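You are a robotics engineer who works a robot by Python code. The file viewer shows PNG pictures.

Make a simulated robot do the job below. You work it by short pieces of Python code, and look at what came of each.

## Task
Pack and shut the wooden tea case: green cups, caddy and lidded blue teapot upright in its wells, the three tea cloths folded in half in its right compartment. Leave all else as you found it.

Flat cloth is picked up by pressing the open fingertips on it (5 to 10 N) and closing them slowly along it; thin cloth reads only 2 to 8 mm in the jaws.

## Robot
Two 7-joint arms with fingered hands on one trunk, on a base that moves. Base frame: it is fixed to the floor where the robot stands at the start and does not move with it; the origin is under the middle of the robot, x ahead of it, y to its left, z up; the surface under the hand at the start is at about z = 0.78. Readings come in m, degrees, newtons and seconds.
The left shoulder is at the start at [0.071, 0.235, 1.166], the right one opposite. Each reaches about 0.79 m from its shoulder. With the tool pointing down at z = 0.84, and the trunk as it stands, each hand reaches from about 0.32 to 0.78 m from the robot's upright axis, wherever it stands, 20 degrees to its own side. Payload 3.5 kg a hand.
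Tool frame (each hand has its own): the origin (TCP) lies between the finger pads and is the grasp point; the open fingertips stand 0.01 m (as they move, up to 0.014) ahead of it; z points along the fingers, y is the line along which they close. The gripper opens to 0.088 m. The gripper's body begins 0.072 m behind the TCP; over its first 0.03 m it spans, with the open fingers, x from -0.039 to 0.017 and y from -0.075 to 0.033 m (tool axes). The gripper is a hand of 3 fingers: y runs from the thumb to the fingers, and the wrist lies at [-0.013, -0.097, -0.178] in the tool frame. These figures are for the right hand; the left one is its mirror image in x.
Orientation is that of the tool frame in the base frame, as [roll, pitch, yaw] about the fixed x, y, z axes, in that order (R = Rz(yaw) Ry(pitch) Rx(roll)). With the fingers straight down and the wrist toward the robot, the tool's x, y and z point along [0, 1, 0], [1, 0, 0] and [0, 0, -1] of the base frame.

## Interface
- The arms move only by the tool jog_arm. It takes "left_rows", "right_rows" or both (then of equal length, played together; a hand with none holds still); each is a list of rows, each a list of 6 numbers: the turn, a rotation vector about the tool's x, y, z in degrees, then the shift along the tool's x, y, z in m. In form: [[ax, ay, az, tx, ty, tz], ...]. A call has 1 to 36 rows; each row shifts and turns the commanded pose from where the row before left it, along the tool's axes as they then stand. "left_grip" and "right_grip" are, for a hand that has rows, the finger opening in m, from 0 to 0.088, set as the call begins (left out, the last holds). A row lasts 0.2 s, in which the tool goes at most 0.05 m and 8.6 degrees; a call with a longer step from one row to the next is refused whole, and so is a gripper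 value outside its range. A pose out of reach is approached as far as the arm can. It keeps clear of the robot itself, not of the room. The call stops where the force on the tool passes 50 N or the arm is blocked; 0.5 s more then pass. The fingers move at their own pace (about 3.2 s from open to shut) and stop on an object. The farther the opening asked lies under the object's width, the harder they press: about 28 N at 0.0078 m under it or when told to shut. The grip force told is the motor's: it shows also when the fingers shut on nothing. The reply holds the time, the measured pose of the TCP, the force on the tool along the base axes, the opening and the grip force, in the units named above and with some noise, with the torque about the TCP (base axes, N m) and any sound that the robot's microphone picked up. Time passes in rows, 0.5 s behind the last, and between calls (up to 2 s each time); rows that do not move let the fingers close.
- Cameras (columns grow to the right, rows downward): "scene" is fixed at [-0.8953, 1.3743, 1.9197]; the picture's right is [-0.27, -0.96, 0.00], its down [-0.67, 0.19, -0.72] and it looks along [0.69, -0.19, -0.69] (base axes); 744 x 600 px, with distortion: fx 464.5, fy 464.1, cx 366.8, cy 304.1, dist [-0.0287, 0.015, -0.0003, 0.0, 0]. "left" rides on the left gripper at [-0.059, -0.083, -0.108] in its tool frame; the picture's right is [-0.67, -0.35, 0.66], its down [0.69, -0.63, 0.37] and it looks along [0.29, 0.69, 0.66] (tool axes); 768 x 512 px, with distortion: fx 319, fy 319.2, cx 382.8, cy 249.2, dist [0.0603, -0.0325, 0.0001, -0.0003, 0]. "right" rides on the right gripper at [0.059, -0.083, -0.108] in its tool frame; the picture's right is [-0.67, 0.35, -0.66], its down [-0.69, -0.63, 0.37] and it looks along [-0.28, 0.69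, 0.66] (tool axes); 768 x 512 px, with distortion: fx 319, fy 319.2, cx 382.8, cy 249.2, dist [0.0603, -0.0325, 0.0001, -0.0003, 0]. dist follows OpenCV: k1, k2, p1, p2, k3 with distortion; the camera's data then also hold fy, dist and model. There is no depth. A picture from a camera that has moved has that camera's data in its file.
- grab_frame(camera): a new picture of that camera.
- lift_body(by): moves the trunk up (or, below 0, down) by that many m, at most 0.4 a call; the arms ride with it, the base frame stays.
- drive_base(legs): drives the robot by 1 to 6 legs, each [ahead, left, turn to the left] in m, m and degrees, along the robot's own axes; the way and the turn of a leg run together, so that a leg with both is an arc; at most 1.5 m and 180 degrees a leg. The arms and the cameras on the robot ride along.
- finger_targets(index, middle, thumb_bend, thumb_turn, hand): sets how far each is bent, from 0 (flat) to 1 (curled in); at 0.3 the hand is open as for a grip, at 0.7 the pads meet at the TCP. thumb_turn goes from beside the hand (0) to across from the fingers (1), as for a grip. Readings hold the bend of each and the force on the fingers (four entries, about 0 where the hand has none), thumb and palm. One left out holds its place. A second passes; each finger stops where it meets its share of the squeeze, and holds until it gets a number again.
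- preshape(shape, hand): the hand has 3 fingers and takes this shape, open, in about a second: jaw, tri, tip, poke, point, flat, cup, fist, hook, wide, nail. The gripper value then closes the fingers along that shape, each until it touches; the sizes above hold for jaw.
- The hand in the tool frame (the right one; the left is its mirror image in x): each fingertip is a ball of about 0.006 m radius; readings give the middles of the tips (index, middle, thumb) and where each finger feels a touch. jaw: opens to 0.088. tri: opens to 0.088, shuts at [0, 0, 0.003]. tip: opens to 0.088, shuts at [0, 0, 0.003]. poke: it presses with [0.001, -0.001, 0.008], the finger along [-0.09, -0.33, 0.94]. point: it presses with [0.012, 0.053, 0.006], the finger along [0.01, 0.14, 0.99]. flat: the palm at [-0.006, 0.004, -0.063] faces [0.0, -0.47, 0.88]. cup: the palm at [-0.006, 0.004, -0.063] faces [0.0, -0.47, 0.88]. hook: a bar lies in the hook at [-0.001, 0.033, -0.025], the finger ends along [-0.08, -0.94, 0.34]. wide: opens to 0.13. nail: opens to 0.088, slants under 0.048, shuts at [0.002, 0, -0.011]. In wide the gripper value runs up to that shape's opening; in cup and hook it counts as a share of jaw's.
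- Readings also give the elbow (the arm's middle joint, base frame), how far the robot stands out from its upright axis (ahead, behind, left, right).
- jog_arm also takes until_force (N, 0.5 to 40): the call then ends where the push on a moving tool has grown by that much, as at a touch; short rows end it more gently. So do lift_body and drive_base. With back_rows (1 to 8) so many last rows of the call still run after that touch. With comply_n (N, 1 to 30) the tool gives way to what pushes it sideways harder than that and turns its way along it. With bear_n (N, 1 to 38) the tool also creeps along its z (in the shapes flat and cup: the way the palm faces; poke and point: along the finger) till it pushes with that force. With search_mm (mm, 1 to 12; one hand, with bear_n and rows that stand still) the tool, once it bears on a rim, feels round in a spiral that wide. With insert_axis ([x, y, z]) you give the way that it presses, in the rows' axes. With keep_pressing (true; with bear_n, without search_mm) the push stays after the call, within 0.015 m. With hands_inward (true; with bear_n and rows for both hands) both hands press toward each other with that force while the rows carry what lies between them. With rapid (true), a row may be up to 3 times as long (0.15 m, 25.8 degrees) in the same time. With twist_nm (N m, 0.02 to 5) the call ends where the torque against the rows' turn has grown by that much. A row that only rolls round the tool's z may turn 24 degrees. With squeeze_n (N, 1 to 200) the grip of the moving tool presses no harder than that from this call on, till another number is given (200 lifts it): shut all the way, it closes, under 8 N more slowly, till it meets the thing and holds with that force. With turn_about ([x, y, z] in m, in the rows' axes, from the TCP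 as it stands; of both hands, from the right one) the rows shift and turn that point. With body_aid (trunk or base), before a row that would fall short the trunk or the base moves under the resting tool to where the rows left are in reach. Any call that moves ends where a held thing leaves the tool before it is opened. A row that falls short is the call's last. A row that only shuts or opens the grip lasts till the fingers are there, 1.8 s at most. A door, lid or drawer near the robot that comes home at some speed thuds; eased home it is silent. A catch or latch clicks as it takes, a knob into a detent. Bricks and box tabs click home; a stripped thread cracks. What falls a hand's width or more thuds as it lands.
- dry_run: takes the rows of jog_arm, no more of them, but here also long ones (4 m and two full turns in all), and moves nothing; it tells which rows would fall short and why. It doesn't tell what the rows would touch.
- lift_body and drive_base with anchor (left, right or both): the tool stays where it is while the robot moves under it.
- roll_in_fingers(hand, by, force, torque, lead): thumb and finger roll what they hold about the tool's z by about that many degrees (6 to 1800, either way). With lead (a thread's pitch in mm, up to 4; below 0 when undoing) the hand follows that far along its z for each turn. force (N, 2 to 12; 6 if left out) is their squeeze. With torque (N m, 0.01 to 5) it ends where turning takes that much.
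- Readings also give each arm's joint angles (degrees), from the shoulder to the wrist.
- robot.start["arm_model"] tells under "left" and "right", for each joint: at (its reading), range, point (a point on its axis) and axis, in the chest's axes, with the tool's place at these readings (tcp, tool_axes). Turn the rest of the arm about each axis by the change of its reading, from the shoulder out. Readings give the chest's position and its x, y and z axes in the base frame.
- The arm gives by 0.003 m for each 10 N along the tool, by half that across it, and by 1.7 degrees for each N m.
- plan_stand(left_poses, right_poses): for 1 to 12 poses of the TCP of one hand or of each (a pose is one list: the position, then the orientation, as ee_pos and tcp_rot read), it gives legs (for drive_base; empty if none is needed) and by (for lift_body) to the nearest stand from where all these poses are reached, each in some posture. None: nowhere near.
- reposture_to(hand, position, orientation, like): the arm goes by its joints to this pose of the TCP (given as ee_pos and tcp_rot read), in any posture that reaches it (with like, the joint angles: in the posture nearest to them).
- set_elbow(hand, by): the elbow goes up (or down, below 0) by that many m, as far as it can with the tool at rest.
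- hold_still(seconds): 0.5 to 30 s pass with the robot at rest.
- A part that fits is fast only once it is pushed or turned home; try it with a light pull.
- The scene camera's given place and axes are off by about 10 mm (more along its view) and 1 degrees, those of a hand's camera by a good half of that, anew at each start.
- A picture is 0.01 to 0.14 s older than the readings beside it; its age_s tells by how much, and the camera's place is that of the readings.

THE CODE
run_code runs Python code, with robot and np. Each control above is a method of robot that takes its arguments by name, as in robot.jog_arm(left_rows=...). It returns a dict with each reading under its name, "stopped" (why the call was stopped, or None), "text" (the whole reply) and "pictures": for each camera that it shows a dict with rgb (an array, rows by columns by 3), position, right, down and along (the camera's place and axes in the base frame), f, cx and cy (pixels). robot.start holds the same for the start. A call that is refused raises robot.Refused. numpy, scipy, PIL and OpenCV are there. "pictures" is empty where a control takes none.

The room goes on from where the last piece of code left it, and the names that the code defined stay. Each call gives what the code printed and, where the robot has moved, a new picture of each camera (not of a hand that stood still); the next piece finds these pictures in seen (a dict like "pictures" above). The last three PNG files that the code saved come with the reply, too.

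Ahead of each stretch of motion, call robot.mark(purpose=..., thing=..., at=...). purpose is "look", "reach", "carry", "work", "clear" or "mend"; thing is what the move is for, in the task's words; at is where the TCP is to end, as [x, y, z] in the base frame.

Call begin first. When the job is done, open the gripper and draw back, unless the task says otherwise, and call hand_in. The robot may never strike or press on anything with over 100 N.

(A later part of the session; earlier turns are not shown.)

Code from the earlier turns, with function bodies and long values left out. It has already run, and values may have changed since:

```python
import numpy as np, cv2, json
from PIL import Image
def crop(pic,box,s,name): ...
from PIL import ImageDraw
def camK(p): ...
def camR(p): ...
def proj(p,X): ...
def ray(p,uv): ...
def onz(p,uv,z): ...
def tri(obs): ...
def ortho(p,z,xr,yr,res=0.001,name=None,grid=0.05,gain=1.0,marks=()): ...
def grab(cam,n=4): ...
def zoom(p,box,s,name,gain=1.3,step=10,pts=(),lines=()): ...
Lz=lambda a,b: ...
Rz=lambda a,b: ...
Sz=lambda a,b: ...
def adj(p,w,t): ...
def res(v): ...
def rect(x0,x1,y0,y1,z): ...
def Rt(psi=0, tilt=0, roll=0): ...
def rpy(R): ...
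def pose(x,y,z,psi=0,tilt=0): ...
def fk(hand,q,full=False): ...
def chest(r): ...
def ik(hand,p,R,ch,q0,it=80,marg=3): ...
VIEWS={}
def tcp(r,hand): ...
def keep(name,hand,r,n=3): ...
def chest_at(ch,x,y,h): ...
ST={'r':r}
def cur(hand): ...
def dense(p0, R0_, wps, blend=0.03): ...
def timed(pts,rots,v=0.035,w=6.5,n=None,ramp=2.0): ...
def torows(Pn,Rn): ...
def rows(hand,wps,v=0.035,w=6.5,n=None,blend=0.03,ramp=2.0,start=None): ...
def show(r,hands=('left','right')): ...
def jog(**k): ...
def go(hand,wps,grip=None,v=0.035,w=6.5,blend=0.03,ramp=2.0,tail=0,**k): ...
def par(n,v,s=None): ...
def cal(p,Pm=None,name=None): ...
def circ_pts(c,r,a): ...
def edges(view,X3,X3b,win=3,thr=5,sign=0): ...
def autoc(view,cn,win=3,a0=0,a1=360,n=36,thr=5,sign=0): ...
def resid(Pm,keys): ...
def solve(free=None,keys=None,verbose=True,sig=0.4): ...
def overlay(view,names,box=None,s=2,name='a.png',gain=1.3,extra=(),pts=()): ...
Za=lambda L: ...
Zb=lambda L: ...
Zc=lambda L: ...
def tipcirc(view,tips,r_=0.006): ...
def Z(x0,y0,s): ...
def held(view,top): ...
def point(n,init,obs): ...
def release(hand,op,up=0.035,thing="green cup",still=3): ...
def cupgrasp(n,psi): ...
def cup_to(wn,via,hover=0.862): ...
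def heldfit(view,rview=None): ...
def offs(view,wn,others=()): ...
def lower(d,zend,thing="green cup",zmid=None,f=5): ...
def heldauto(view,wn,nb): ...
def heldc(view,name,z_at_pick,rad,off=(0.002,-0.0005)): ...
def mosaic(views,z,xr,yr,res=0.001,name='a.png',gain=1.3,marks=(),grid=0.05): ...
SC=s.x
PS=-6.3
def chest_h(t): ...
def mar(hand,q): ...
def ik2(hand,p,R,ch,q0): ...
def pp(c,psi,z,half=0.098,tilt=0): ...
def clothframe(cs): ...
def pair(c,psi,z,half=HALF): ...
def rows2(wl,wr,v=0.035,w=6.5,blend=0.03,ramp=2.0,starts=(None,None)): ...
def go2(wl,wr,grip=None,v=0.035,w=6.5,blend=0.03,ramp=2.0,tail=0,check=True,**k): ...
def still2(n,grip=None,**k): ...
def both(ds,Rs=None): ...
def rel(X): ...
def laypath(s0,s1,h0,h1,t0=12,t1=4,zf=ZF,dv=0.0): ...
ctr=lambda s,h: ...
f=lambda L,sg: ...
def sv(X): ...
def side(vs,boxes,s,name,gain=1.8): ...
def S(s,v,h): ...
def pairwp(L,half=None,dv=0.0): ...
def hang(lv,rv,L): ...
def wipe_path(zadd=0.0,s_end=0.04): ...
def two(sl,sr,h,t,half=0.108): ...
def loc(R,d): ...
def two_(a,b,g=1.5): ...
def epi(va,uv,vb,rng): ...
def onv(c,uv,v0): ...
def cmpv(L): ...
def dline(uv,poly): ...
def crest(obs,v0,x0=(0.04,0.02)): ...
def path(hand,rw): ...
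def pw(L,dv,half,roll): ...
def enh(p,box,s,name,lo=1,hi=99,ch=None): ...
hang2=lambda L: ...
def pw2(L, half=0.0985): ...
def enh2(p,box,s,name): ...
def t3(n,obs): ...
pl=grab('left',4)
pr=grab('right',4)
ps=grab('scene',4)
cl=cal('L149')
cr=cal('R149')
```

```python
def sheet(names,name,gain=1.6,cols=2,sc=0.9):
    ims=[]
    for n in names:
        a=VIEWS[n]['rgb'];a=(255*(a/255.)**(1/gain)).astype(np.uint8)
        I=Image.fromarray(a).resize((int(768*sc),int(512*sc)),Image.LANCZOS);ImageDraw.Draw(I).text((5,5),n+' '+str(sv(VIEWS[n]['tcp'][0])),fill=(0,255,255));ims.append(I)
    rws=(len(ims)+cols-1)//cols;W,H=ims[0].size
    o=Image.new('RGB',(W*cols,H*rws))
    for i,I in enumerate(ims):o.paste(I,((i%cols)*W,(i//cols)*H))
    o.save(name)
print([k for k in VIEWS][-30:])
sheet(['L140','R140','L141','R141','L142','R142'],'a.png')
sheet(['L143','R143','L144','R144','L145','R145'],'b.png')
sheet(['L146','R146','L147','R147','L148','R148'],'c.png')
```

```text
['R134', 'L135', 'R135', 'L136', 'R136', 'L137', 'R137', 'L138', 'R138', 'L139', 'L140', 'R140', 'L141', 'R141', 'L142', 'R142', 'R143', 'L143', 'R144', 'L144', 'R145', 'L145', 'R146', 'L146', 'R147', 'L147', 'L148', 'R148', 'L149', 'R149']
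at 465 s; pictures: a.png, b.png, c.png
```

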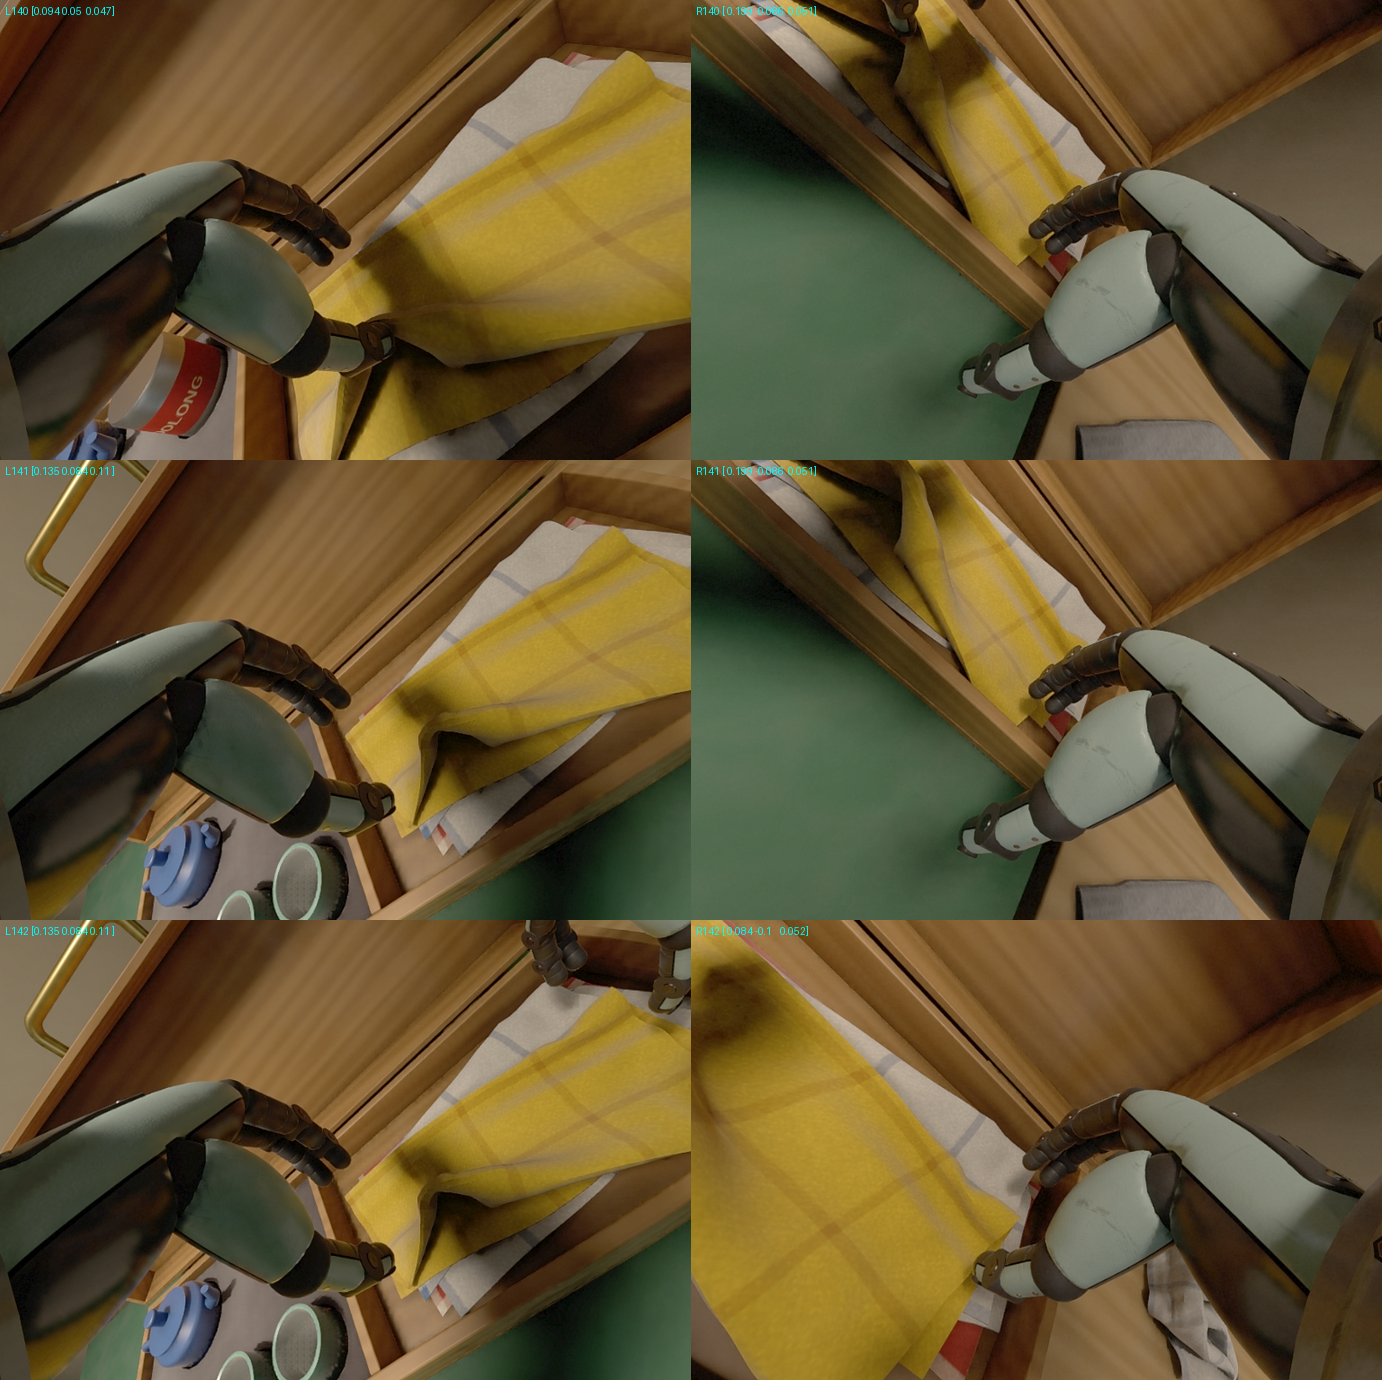

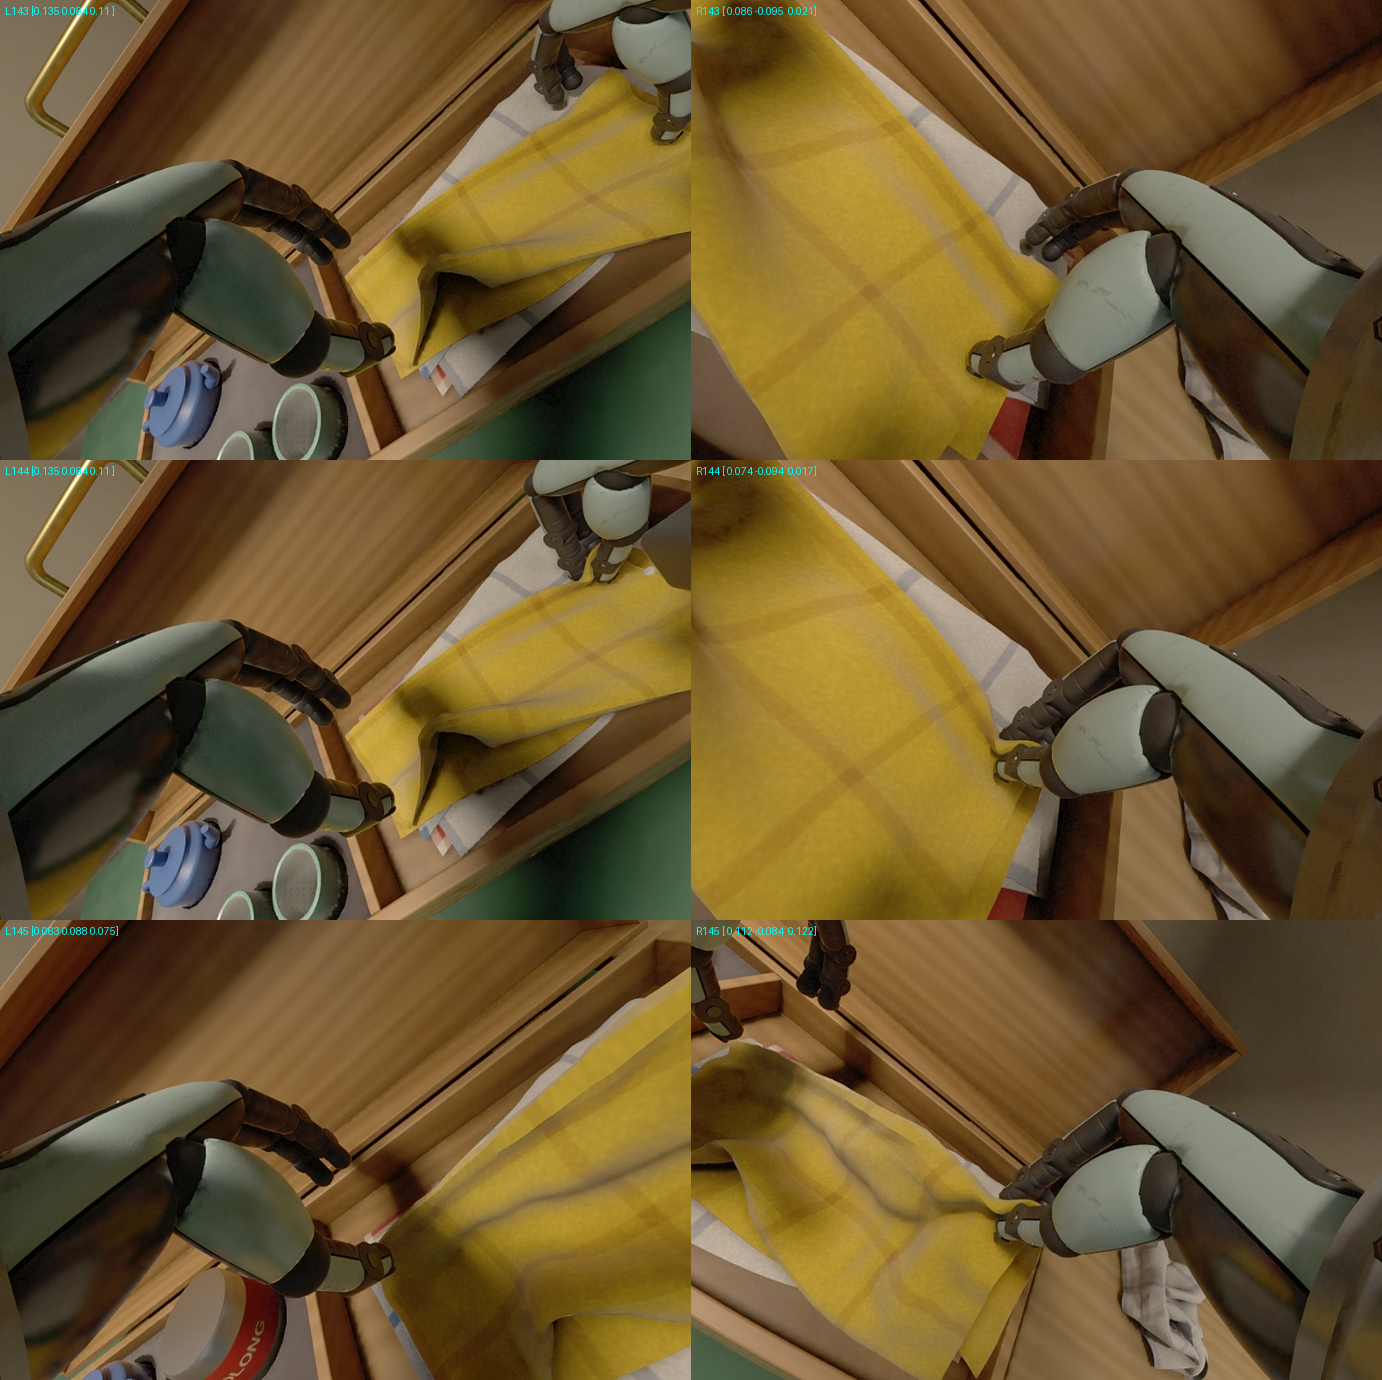

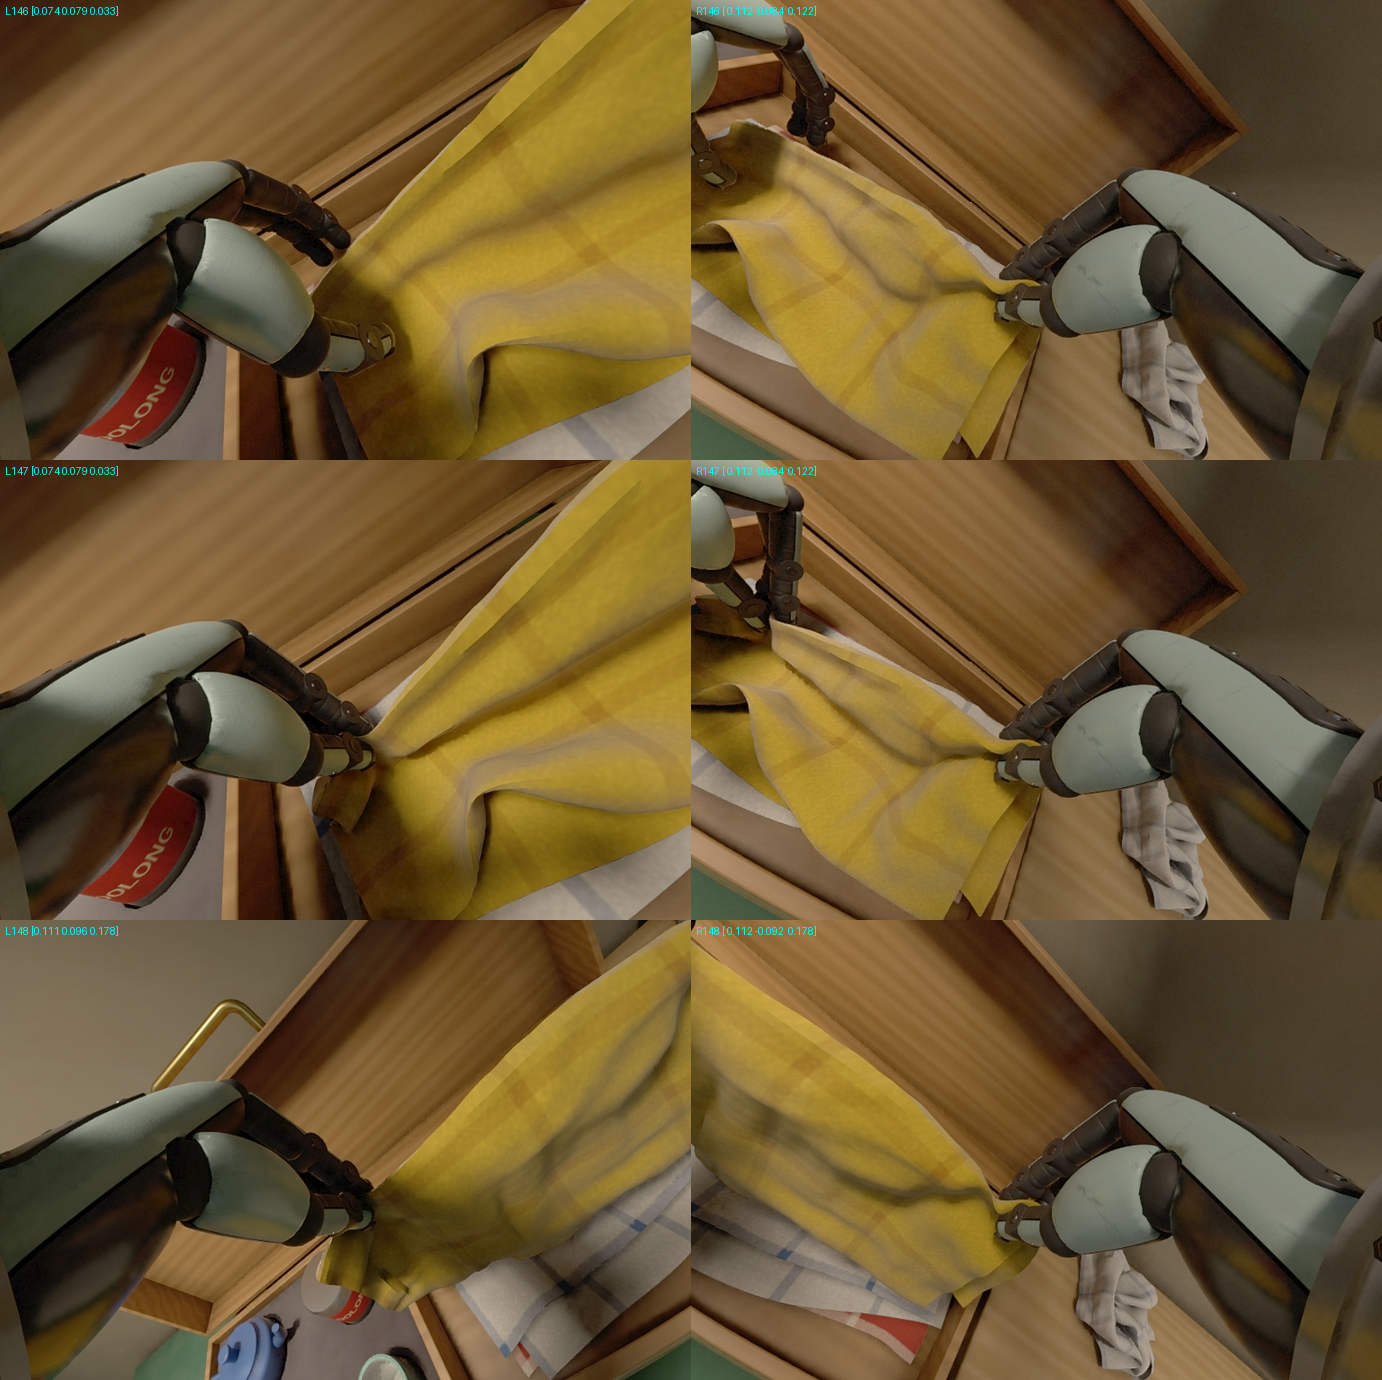

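```python
zoom(VIEWS['L141'],(370,230,768,450),3.4,'a.png',gain=2.2,step=20)
zoom(VIEWS['L147'],(340,260,768,512),3.2,'b.png',gain=2.2,step=20)
p=grab('left',12);p['hand']='left';p['tcp']=VIEWS['L149']['tcp'];VIEWS['L149']=p
zoom(p,(340,320,560,450),6,'c.png',gain=2.2,step=20)
```

```text
at 465 s; pictures: a.png, b.png, c.png
```

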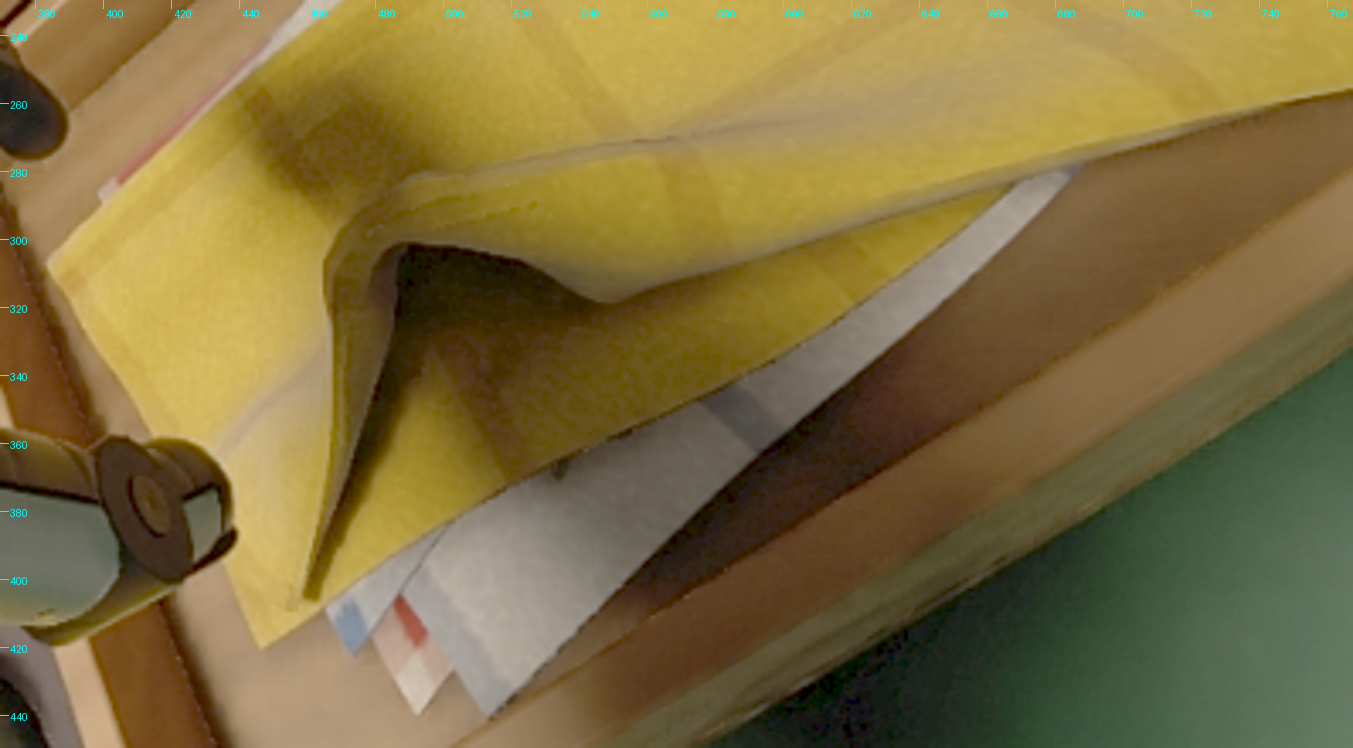

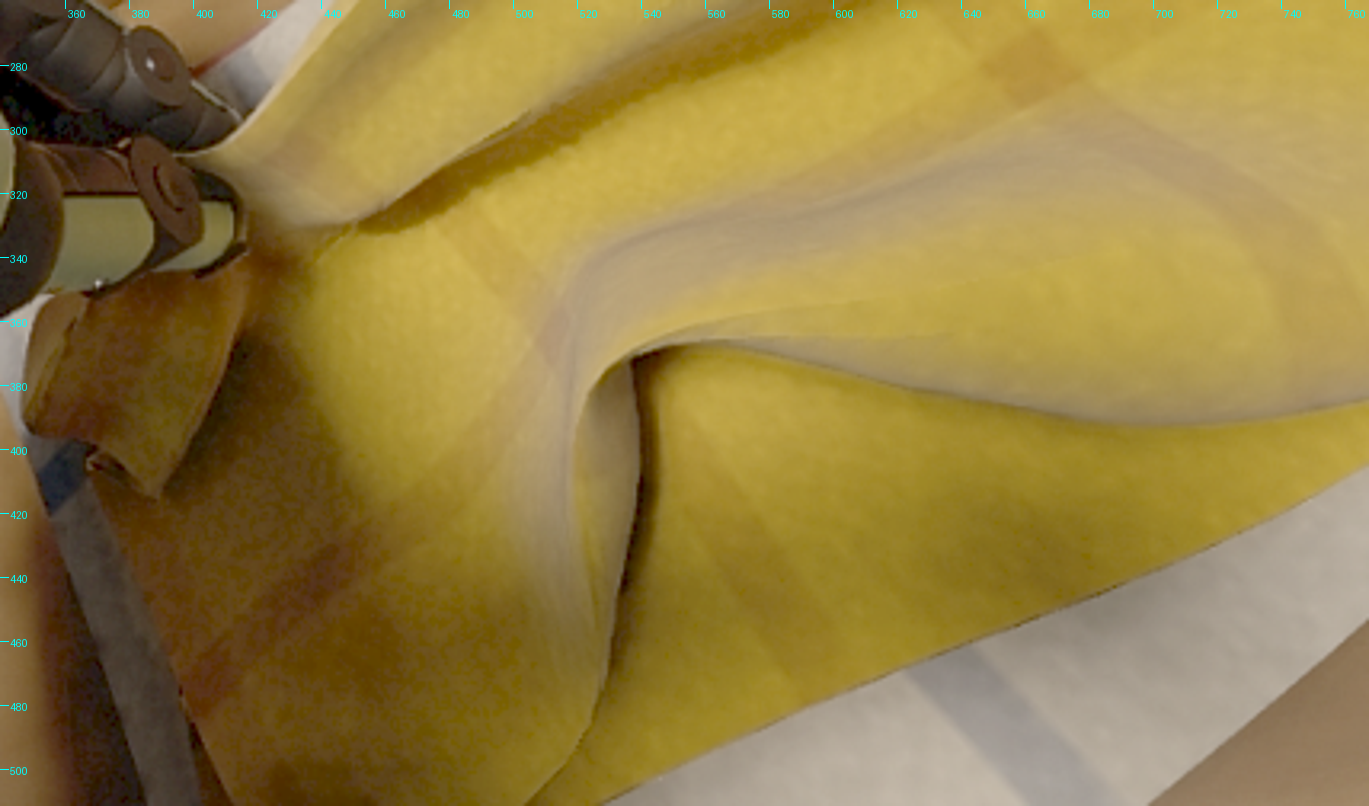

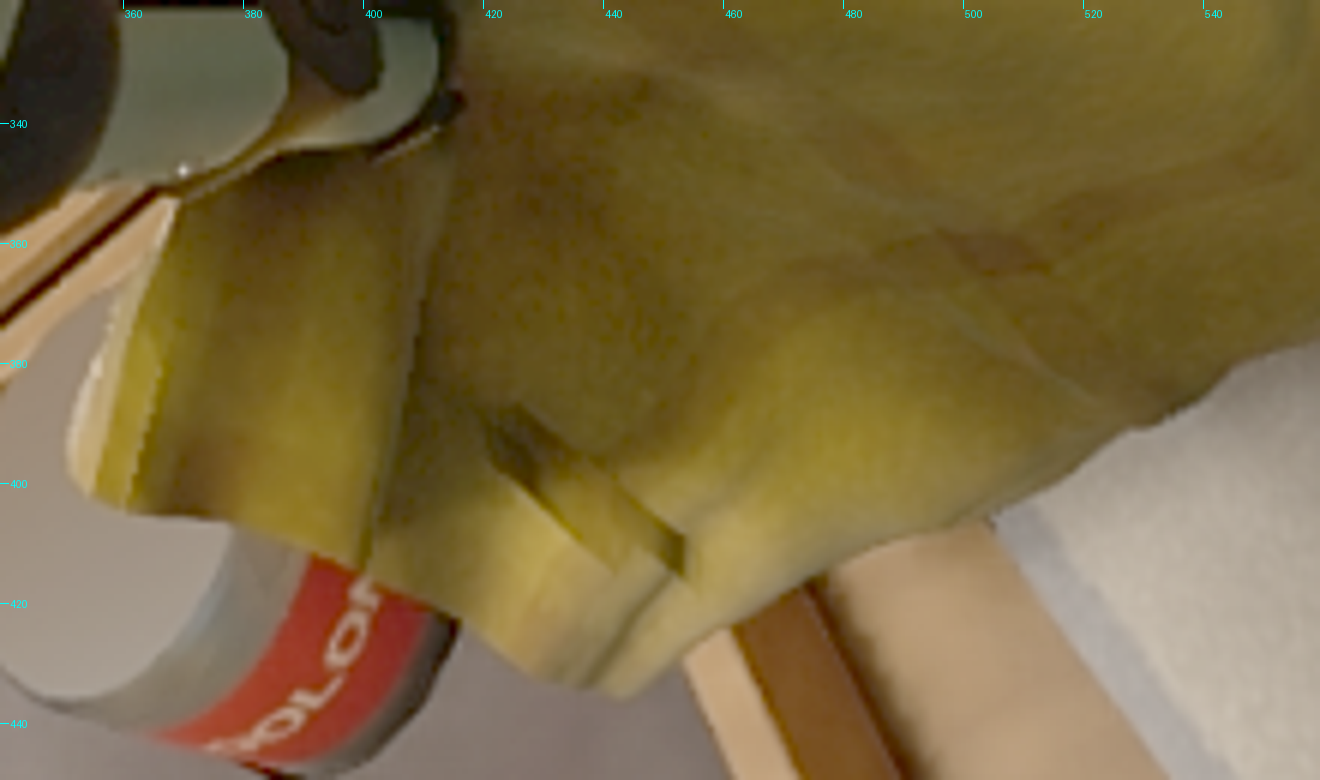

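```python
zoom(VIEWS['L149'],(520,250,768,410),5.5,'a.png',gain=2.0,step=20)
p=grab('right',12);p['hand']='right';p['tcp']=VIEWS['R149']['tcp'];VIEWS['R149']=p
zoom(p,(0,200,200,400),5,'b.png',gain=2.0,step=20)
zoom(p,(160,340,400,460),5.5,'c.png',gain=2.0,step=20)
```

```text
at 465 s; pictures: a.png, b.png, c.png
```

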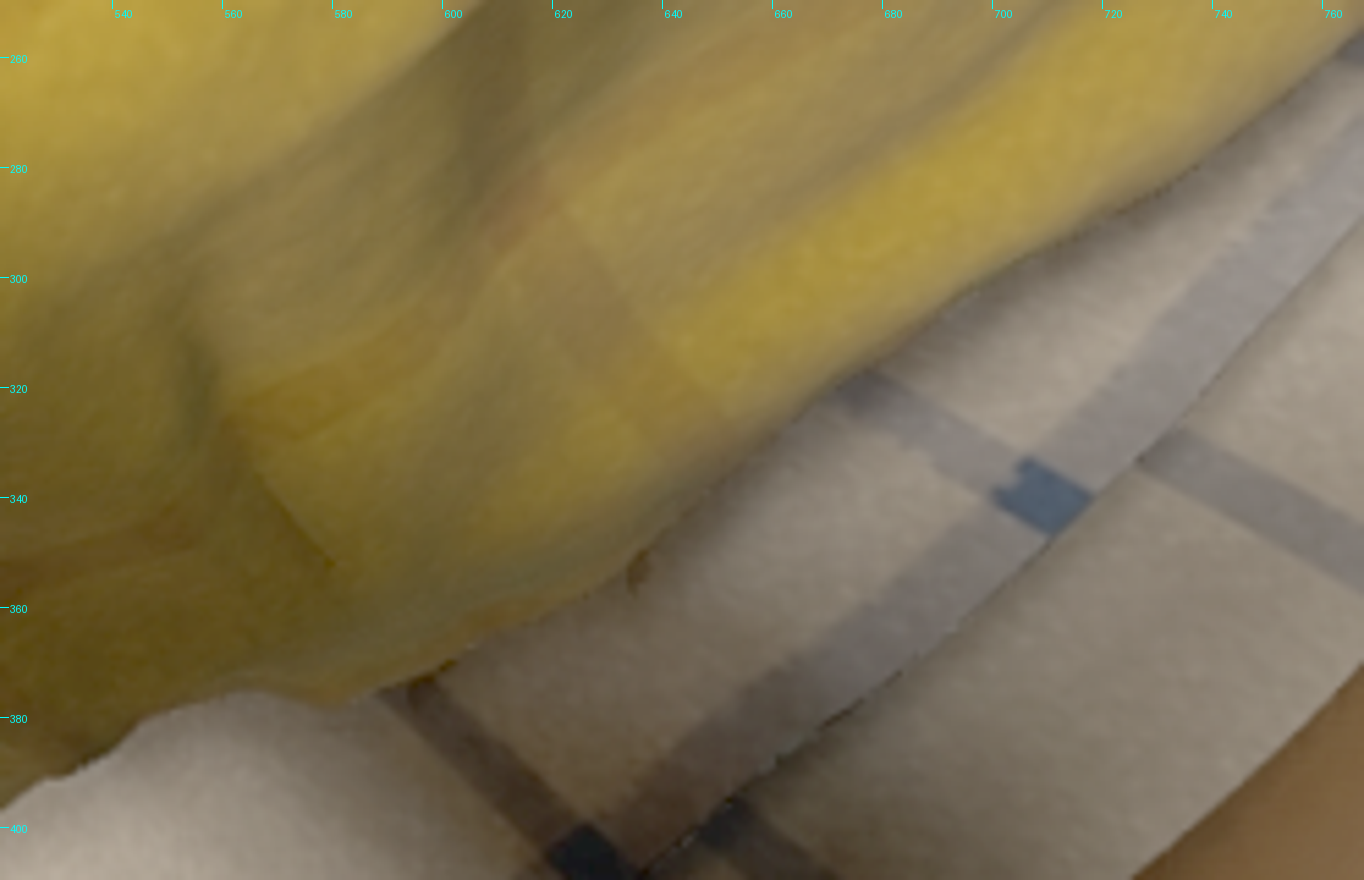

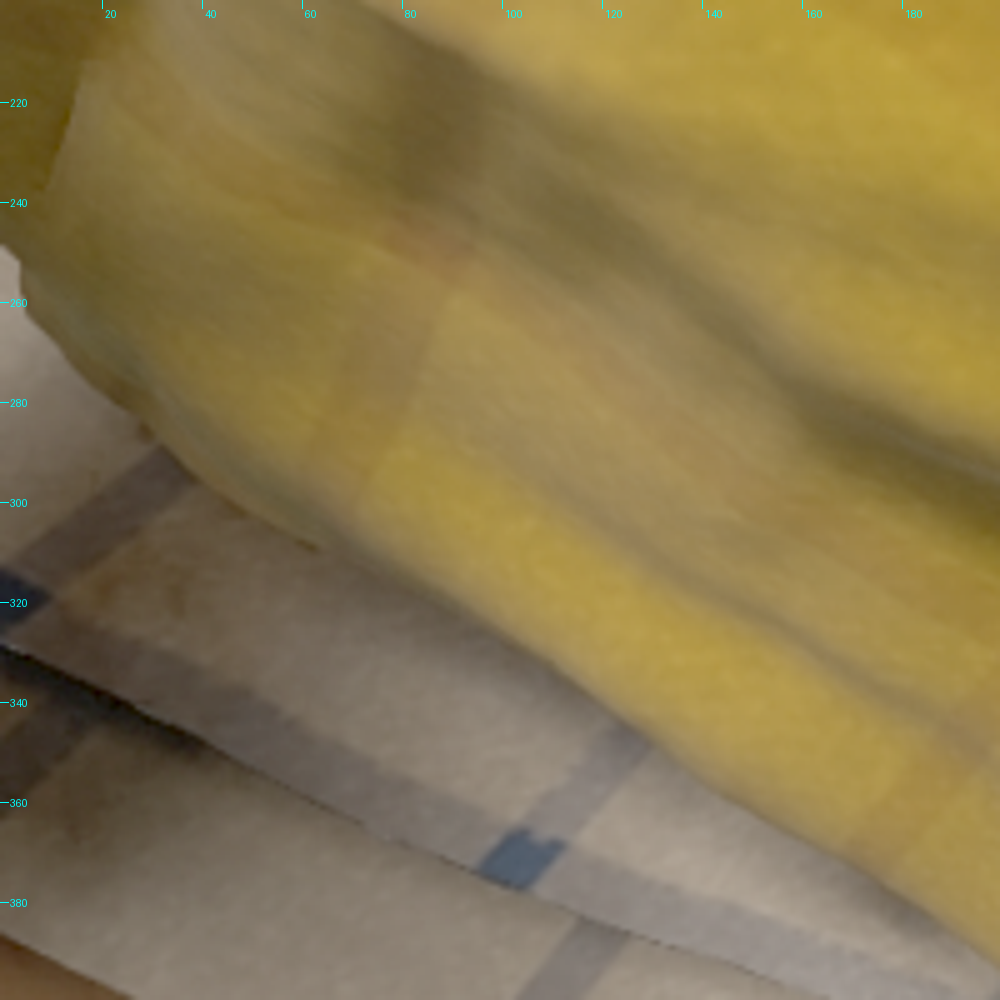

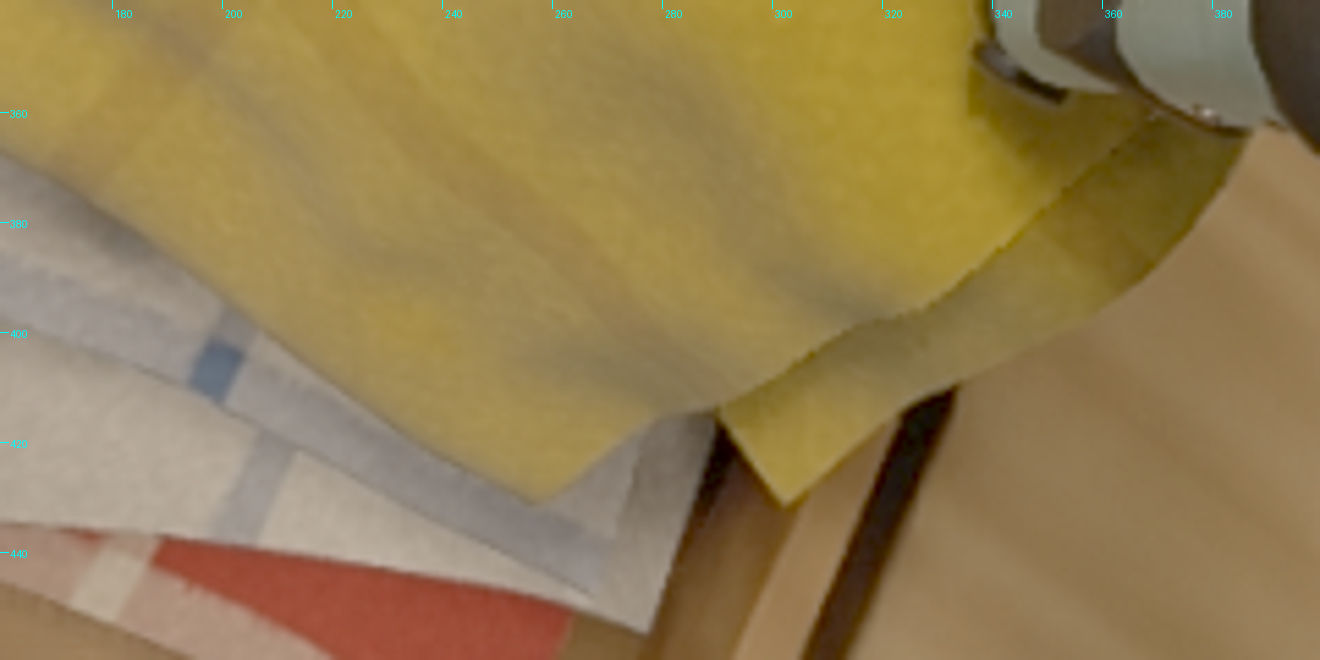

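```python
ps=grab('scene',16)
sc=adj(ps,SC[:3],SC[3:])
pts=proj(sc,[S(0.125,v,h) for v in(0.12,0.06,0,-0.06,-0.12) for h in(0.19,0.115,0.078,0.05)])
zoom(ps,(550,110,660,200),11,'a.png',gain=1.5,step=10,pts=pts)
print(ST['r']['text'] if 'text' in ST['r'] else '')
```

```text
time_s: 463.9
left_ee_pos: [0.758, -0.0873, 0.9704]
left_tcp_rot: [172.3, 4.3, 82.7]
left_wrist_force: [0.6, -1.7, -0.3]
left_ft_torque: [0.31, -0.09, -0.06]
left_opening: 0.0
left_grasp_force: 9.7
left_shape: jaw
left_bend: [0.7, 0.71, 0.7, 1.0]
left_finger forces: [0.0, 0.0, 0.1, 0.1, 0.0, 0.0]
left_fingertips: [[-0.0083, 0.0019, 0.0035], [0.0091, -0.0005, 0.004], [-0.0005, -0.0065, 0.0046]]
left_joint angles: [68.0, 18.8, -34.7, 78.5, 50.2, -97.3, 78.4]
left_elbow: [0.479, 0.171, 1.036]
right_ee_pos: [0.7364, -0.274, 0.9699]
right_tcp_rot: [171.8, -4.4, 84.3]
right_wrist_force: [-0.5, 0.7, -2.5]
right_ft_torque: [0.33, 0.0, -0.17]
right_opening: 0.0
right_grasp_force: 10.1
right_shape: jaw
right_bend: [0.7, 0.71, 0.7, 1.0]
right_finger forces: [0.0, 0.0, 0.0, 0.0, 0.1, 0.1]
right_fingertips: [[0.0063, 0.0014, 0.0028], [-0.0094, 0.0021, 0.0047], [-0.0006, -0.0097, 0.0044]]
right_joint angles: [56.2, 28.3, -20.1, 88.7, 53.8, -97.8, 64.4]
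right_elbow: [0.382, -0.404, 1.003]
left joints allow a turn about the tool's z of: [90.0, -70.0]
right joints allow a turn about the tool's z of: [100.0, -100.0]
trunk travel left (down, up): [-0.233, 0.221]
robot x, y, heading: [0.1092, -0.0491, -6.4]
stands out: [0.68, 0.26, 0.33, 0.4]
chest position: [0.1233, -0.0467, 1.1563]
chest axes: [[0.9848, -0.1102, -0.1345], [0.1113, 0.9938, 0.0004], [0.1336, -0.0153, 0.9909]]
at 465 s; pictures: a.png
```

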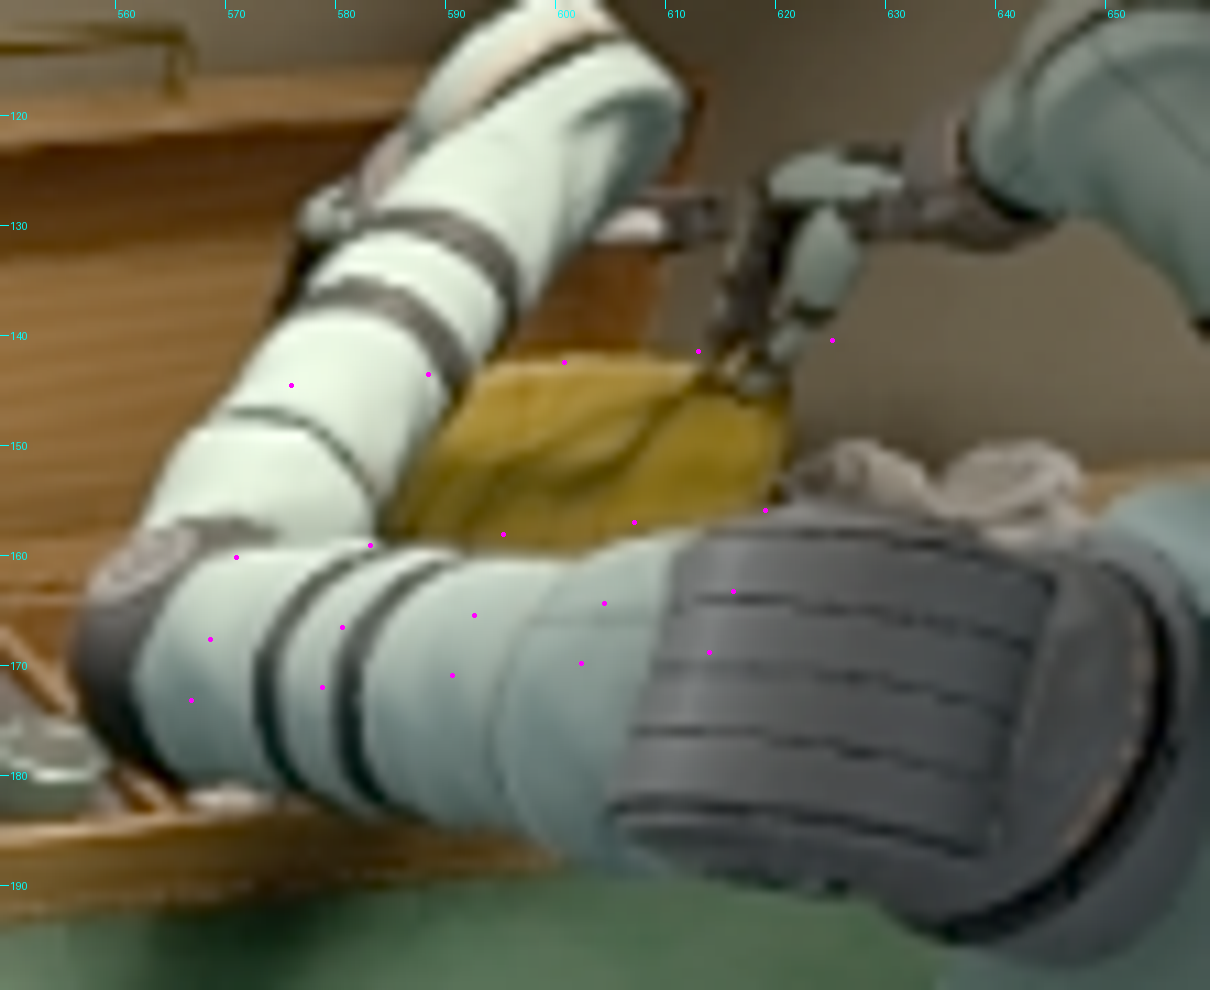

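```python
robot.mark(purpose='carry',thing='yellow tea cloth',at=list(map(float,S(0.085,0.096,0.19))))
wl=[(S(0.085,0.097,0.19),Rt(PS,42,-4),0)];wr=[(S(0.085,-0.093,0.19),Rt(PS,42,4),0)]
r=go2(wl,wr,v=0.02,w=6,tail=2)
keep('L150','left',r,6);keep('R150','right',r,6)
zoom(VIEWS['L150'],(330,100,768,512),2.6,'a.png',gain=1.8,step=20)
zoom(VIEWS['R150'],(0,100,438,512),2.6,'b.png',gain=1.8,step=20)
```

```text
t 466.7 stopped: None
left pos [0.7839, -0.0895, 0.9824] rot [137.7, 2.7, 81.2] F [0.3, -3.7, 0.4] T [0.42, 0.13, 0.16] open 0.0 gf 9.9 ff [0.0, 0.0, 0.0, 0.1, 0.1, 0.0] q [59.8, 23.1, -46.5, 87.2, 4.5, -72.2, 90.8] el [0.459, 0.205, 1.0]
right pos [0.7627, -0.2775, 0.982] rot [137.9, -2.7, 86.6] F [0.1, 1.7, 0.0] T [-0.02, 0.37, -0.13] open 0.0 gf 9.5 ff [0.1, 0.0, 0.1, 0.0, 0.0, 0.0] q [44.2, 30.1, -25.6, 96.4, 9.1, -58.7, 66.1] el [0.334, -0.421, 0.959]
  >> left_mean force: [0.33, -3.94, -0.02]
  >> right_mean force: [0.06, 1.54, 0.1]
  >> left joints allow a turn about the tool's z of: [180.0, -80.0]
  >> right joints allow a turn about the tool's z of: [90.0, -60.0]
at 467 s; pictures: scene, right, left, a.png, b.png
```

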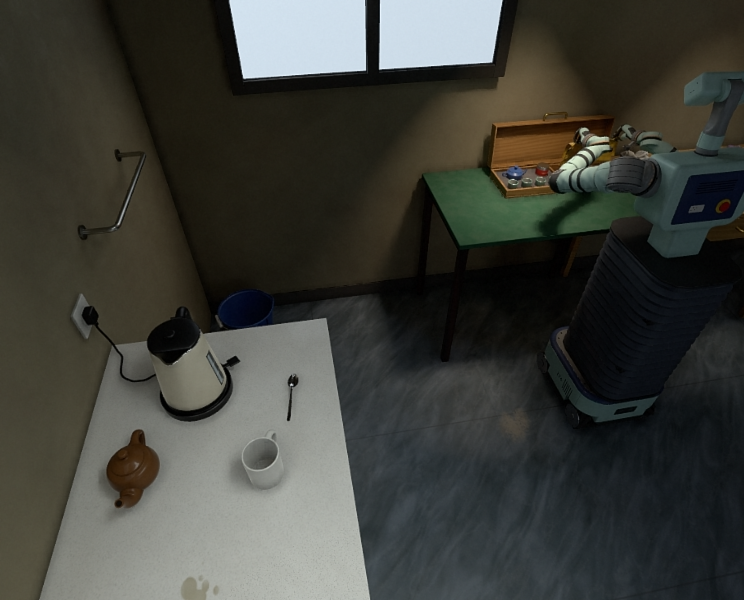

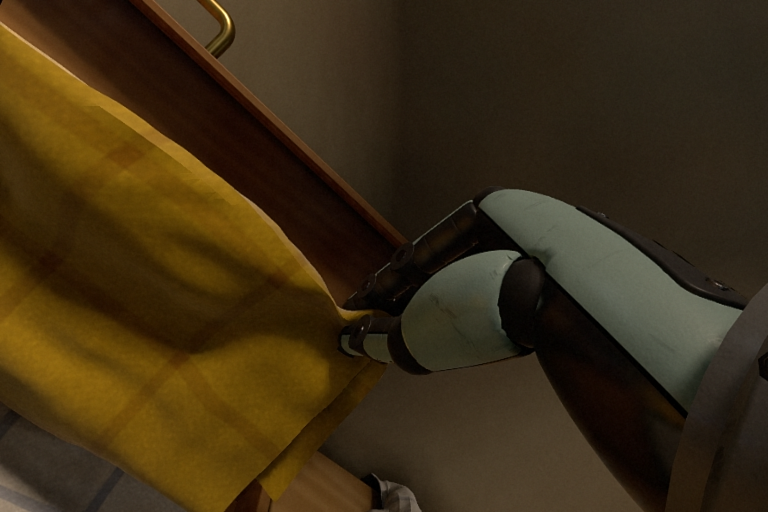

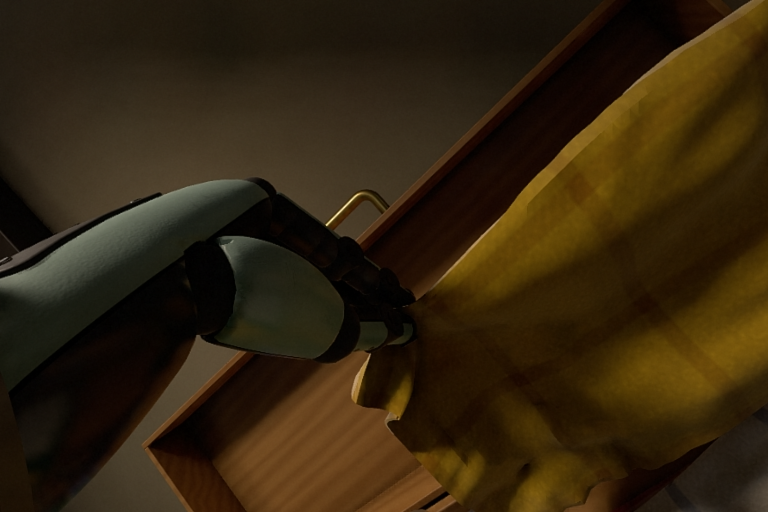

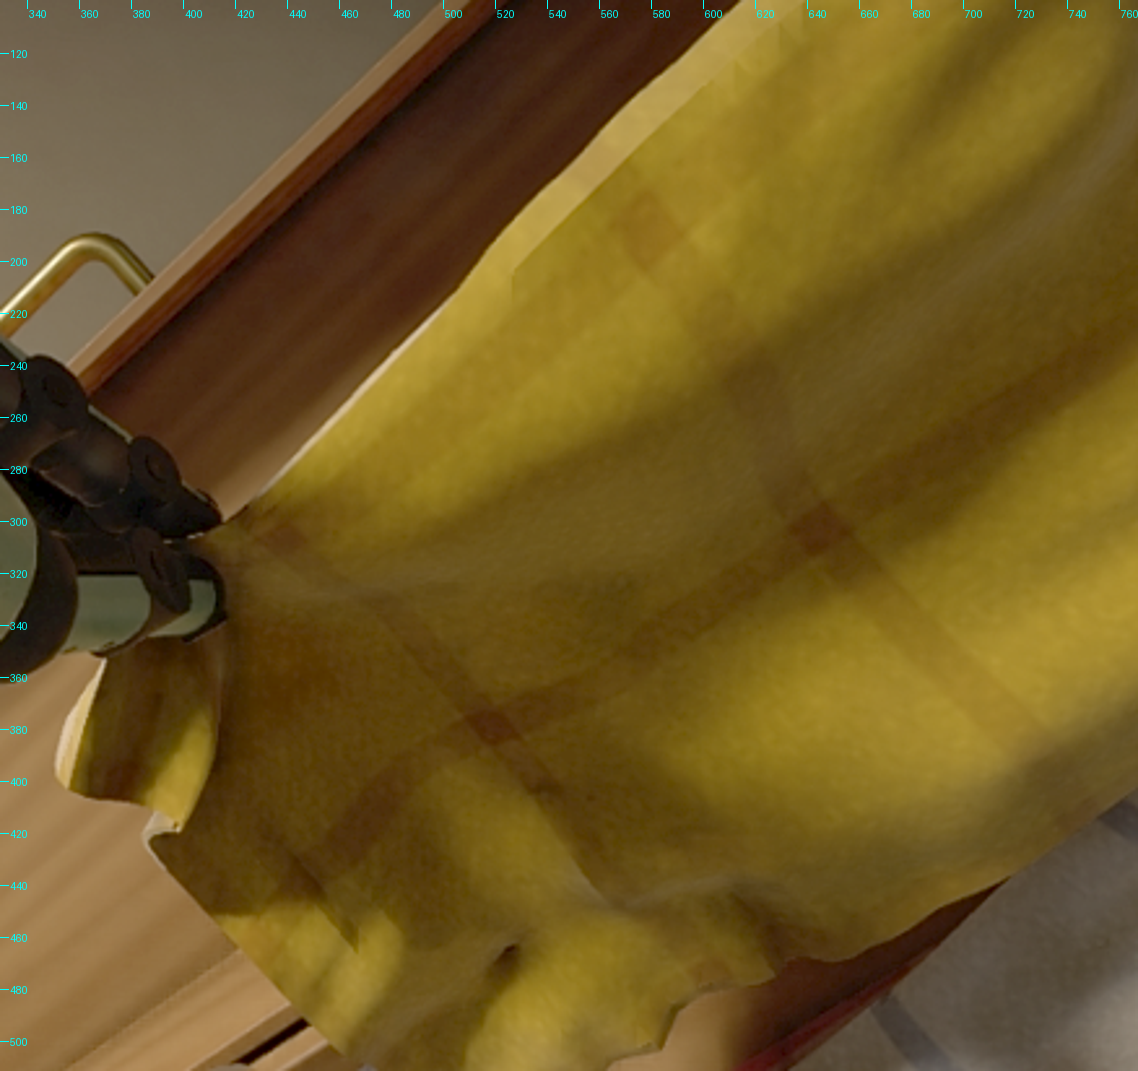

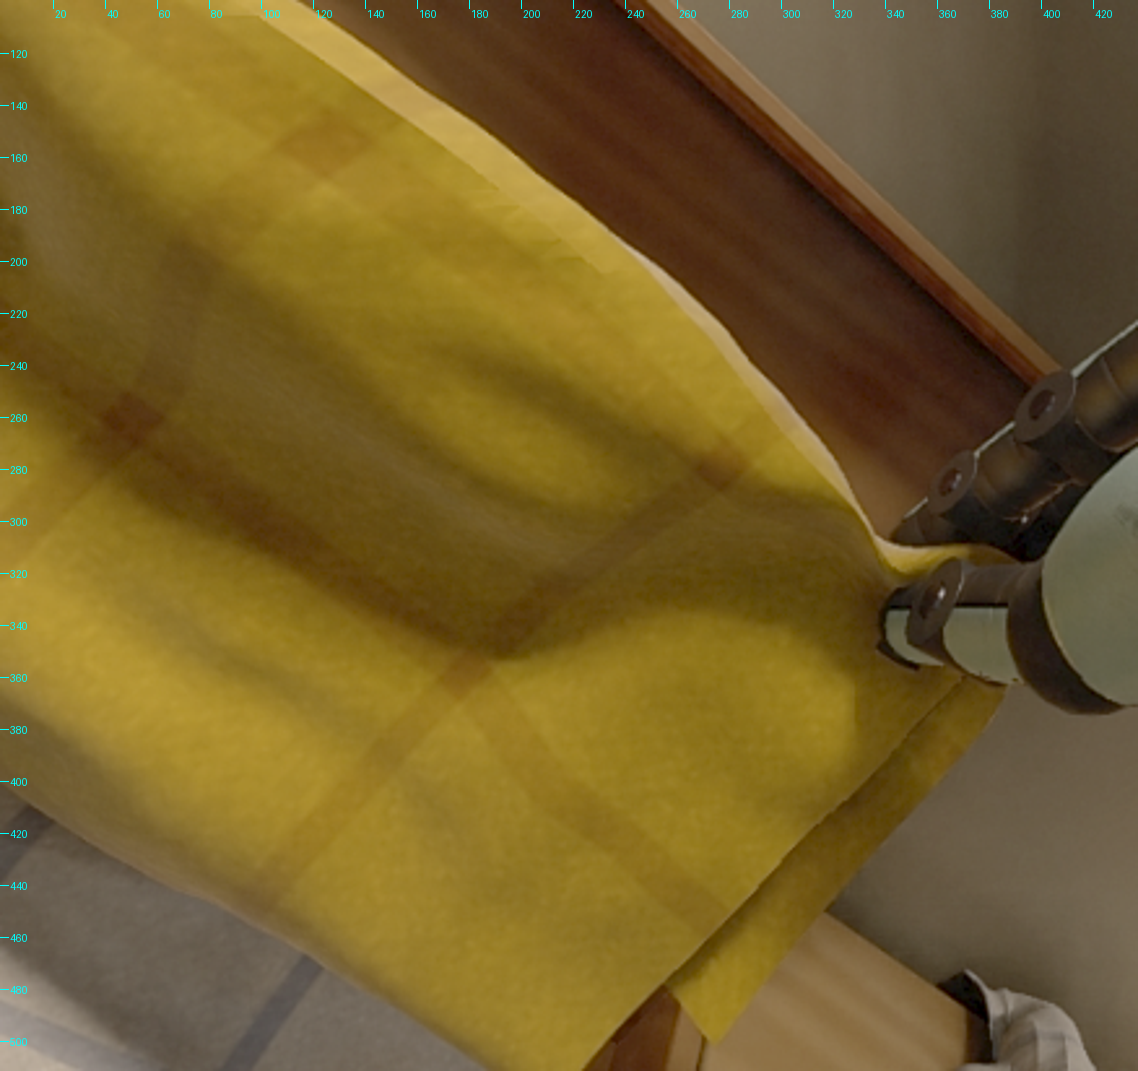

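```python
for n,h in(('L150','left'),('R150','right')):
    p=grab(h,16);p['hand']=h;p['tcp']=VIEWS[n]['tcp'];VIEWS[n]=p
enh2(VIEWS['L150'],(330,100,768,512),2.6,'a.png')
enh2(VIEWS['R150'],(0,100,438,512),2.6,'b.png')
zoom(VIEWS['L150'],(380,360,768,512),3.6,'c.png',gain=2.4,step=20)
hang('L150','R150',[('half mid',(578,187),(122,157)),('q1 mid',(644,303),(48,262))])
```

```text
half mid [0.098 0.012 0.183] 0.5
q1 mid [0.077 0.017 0.125] 0.1
at 467 s; pictures: a.png, b.png, c.png
```

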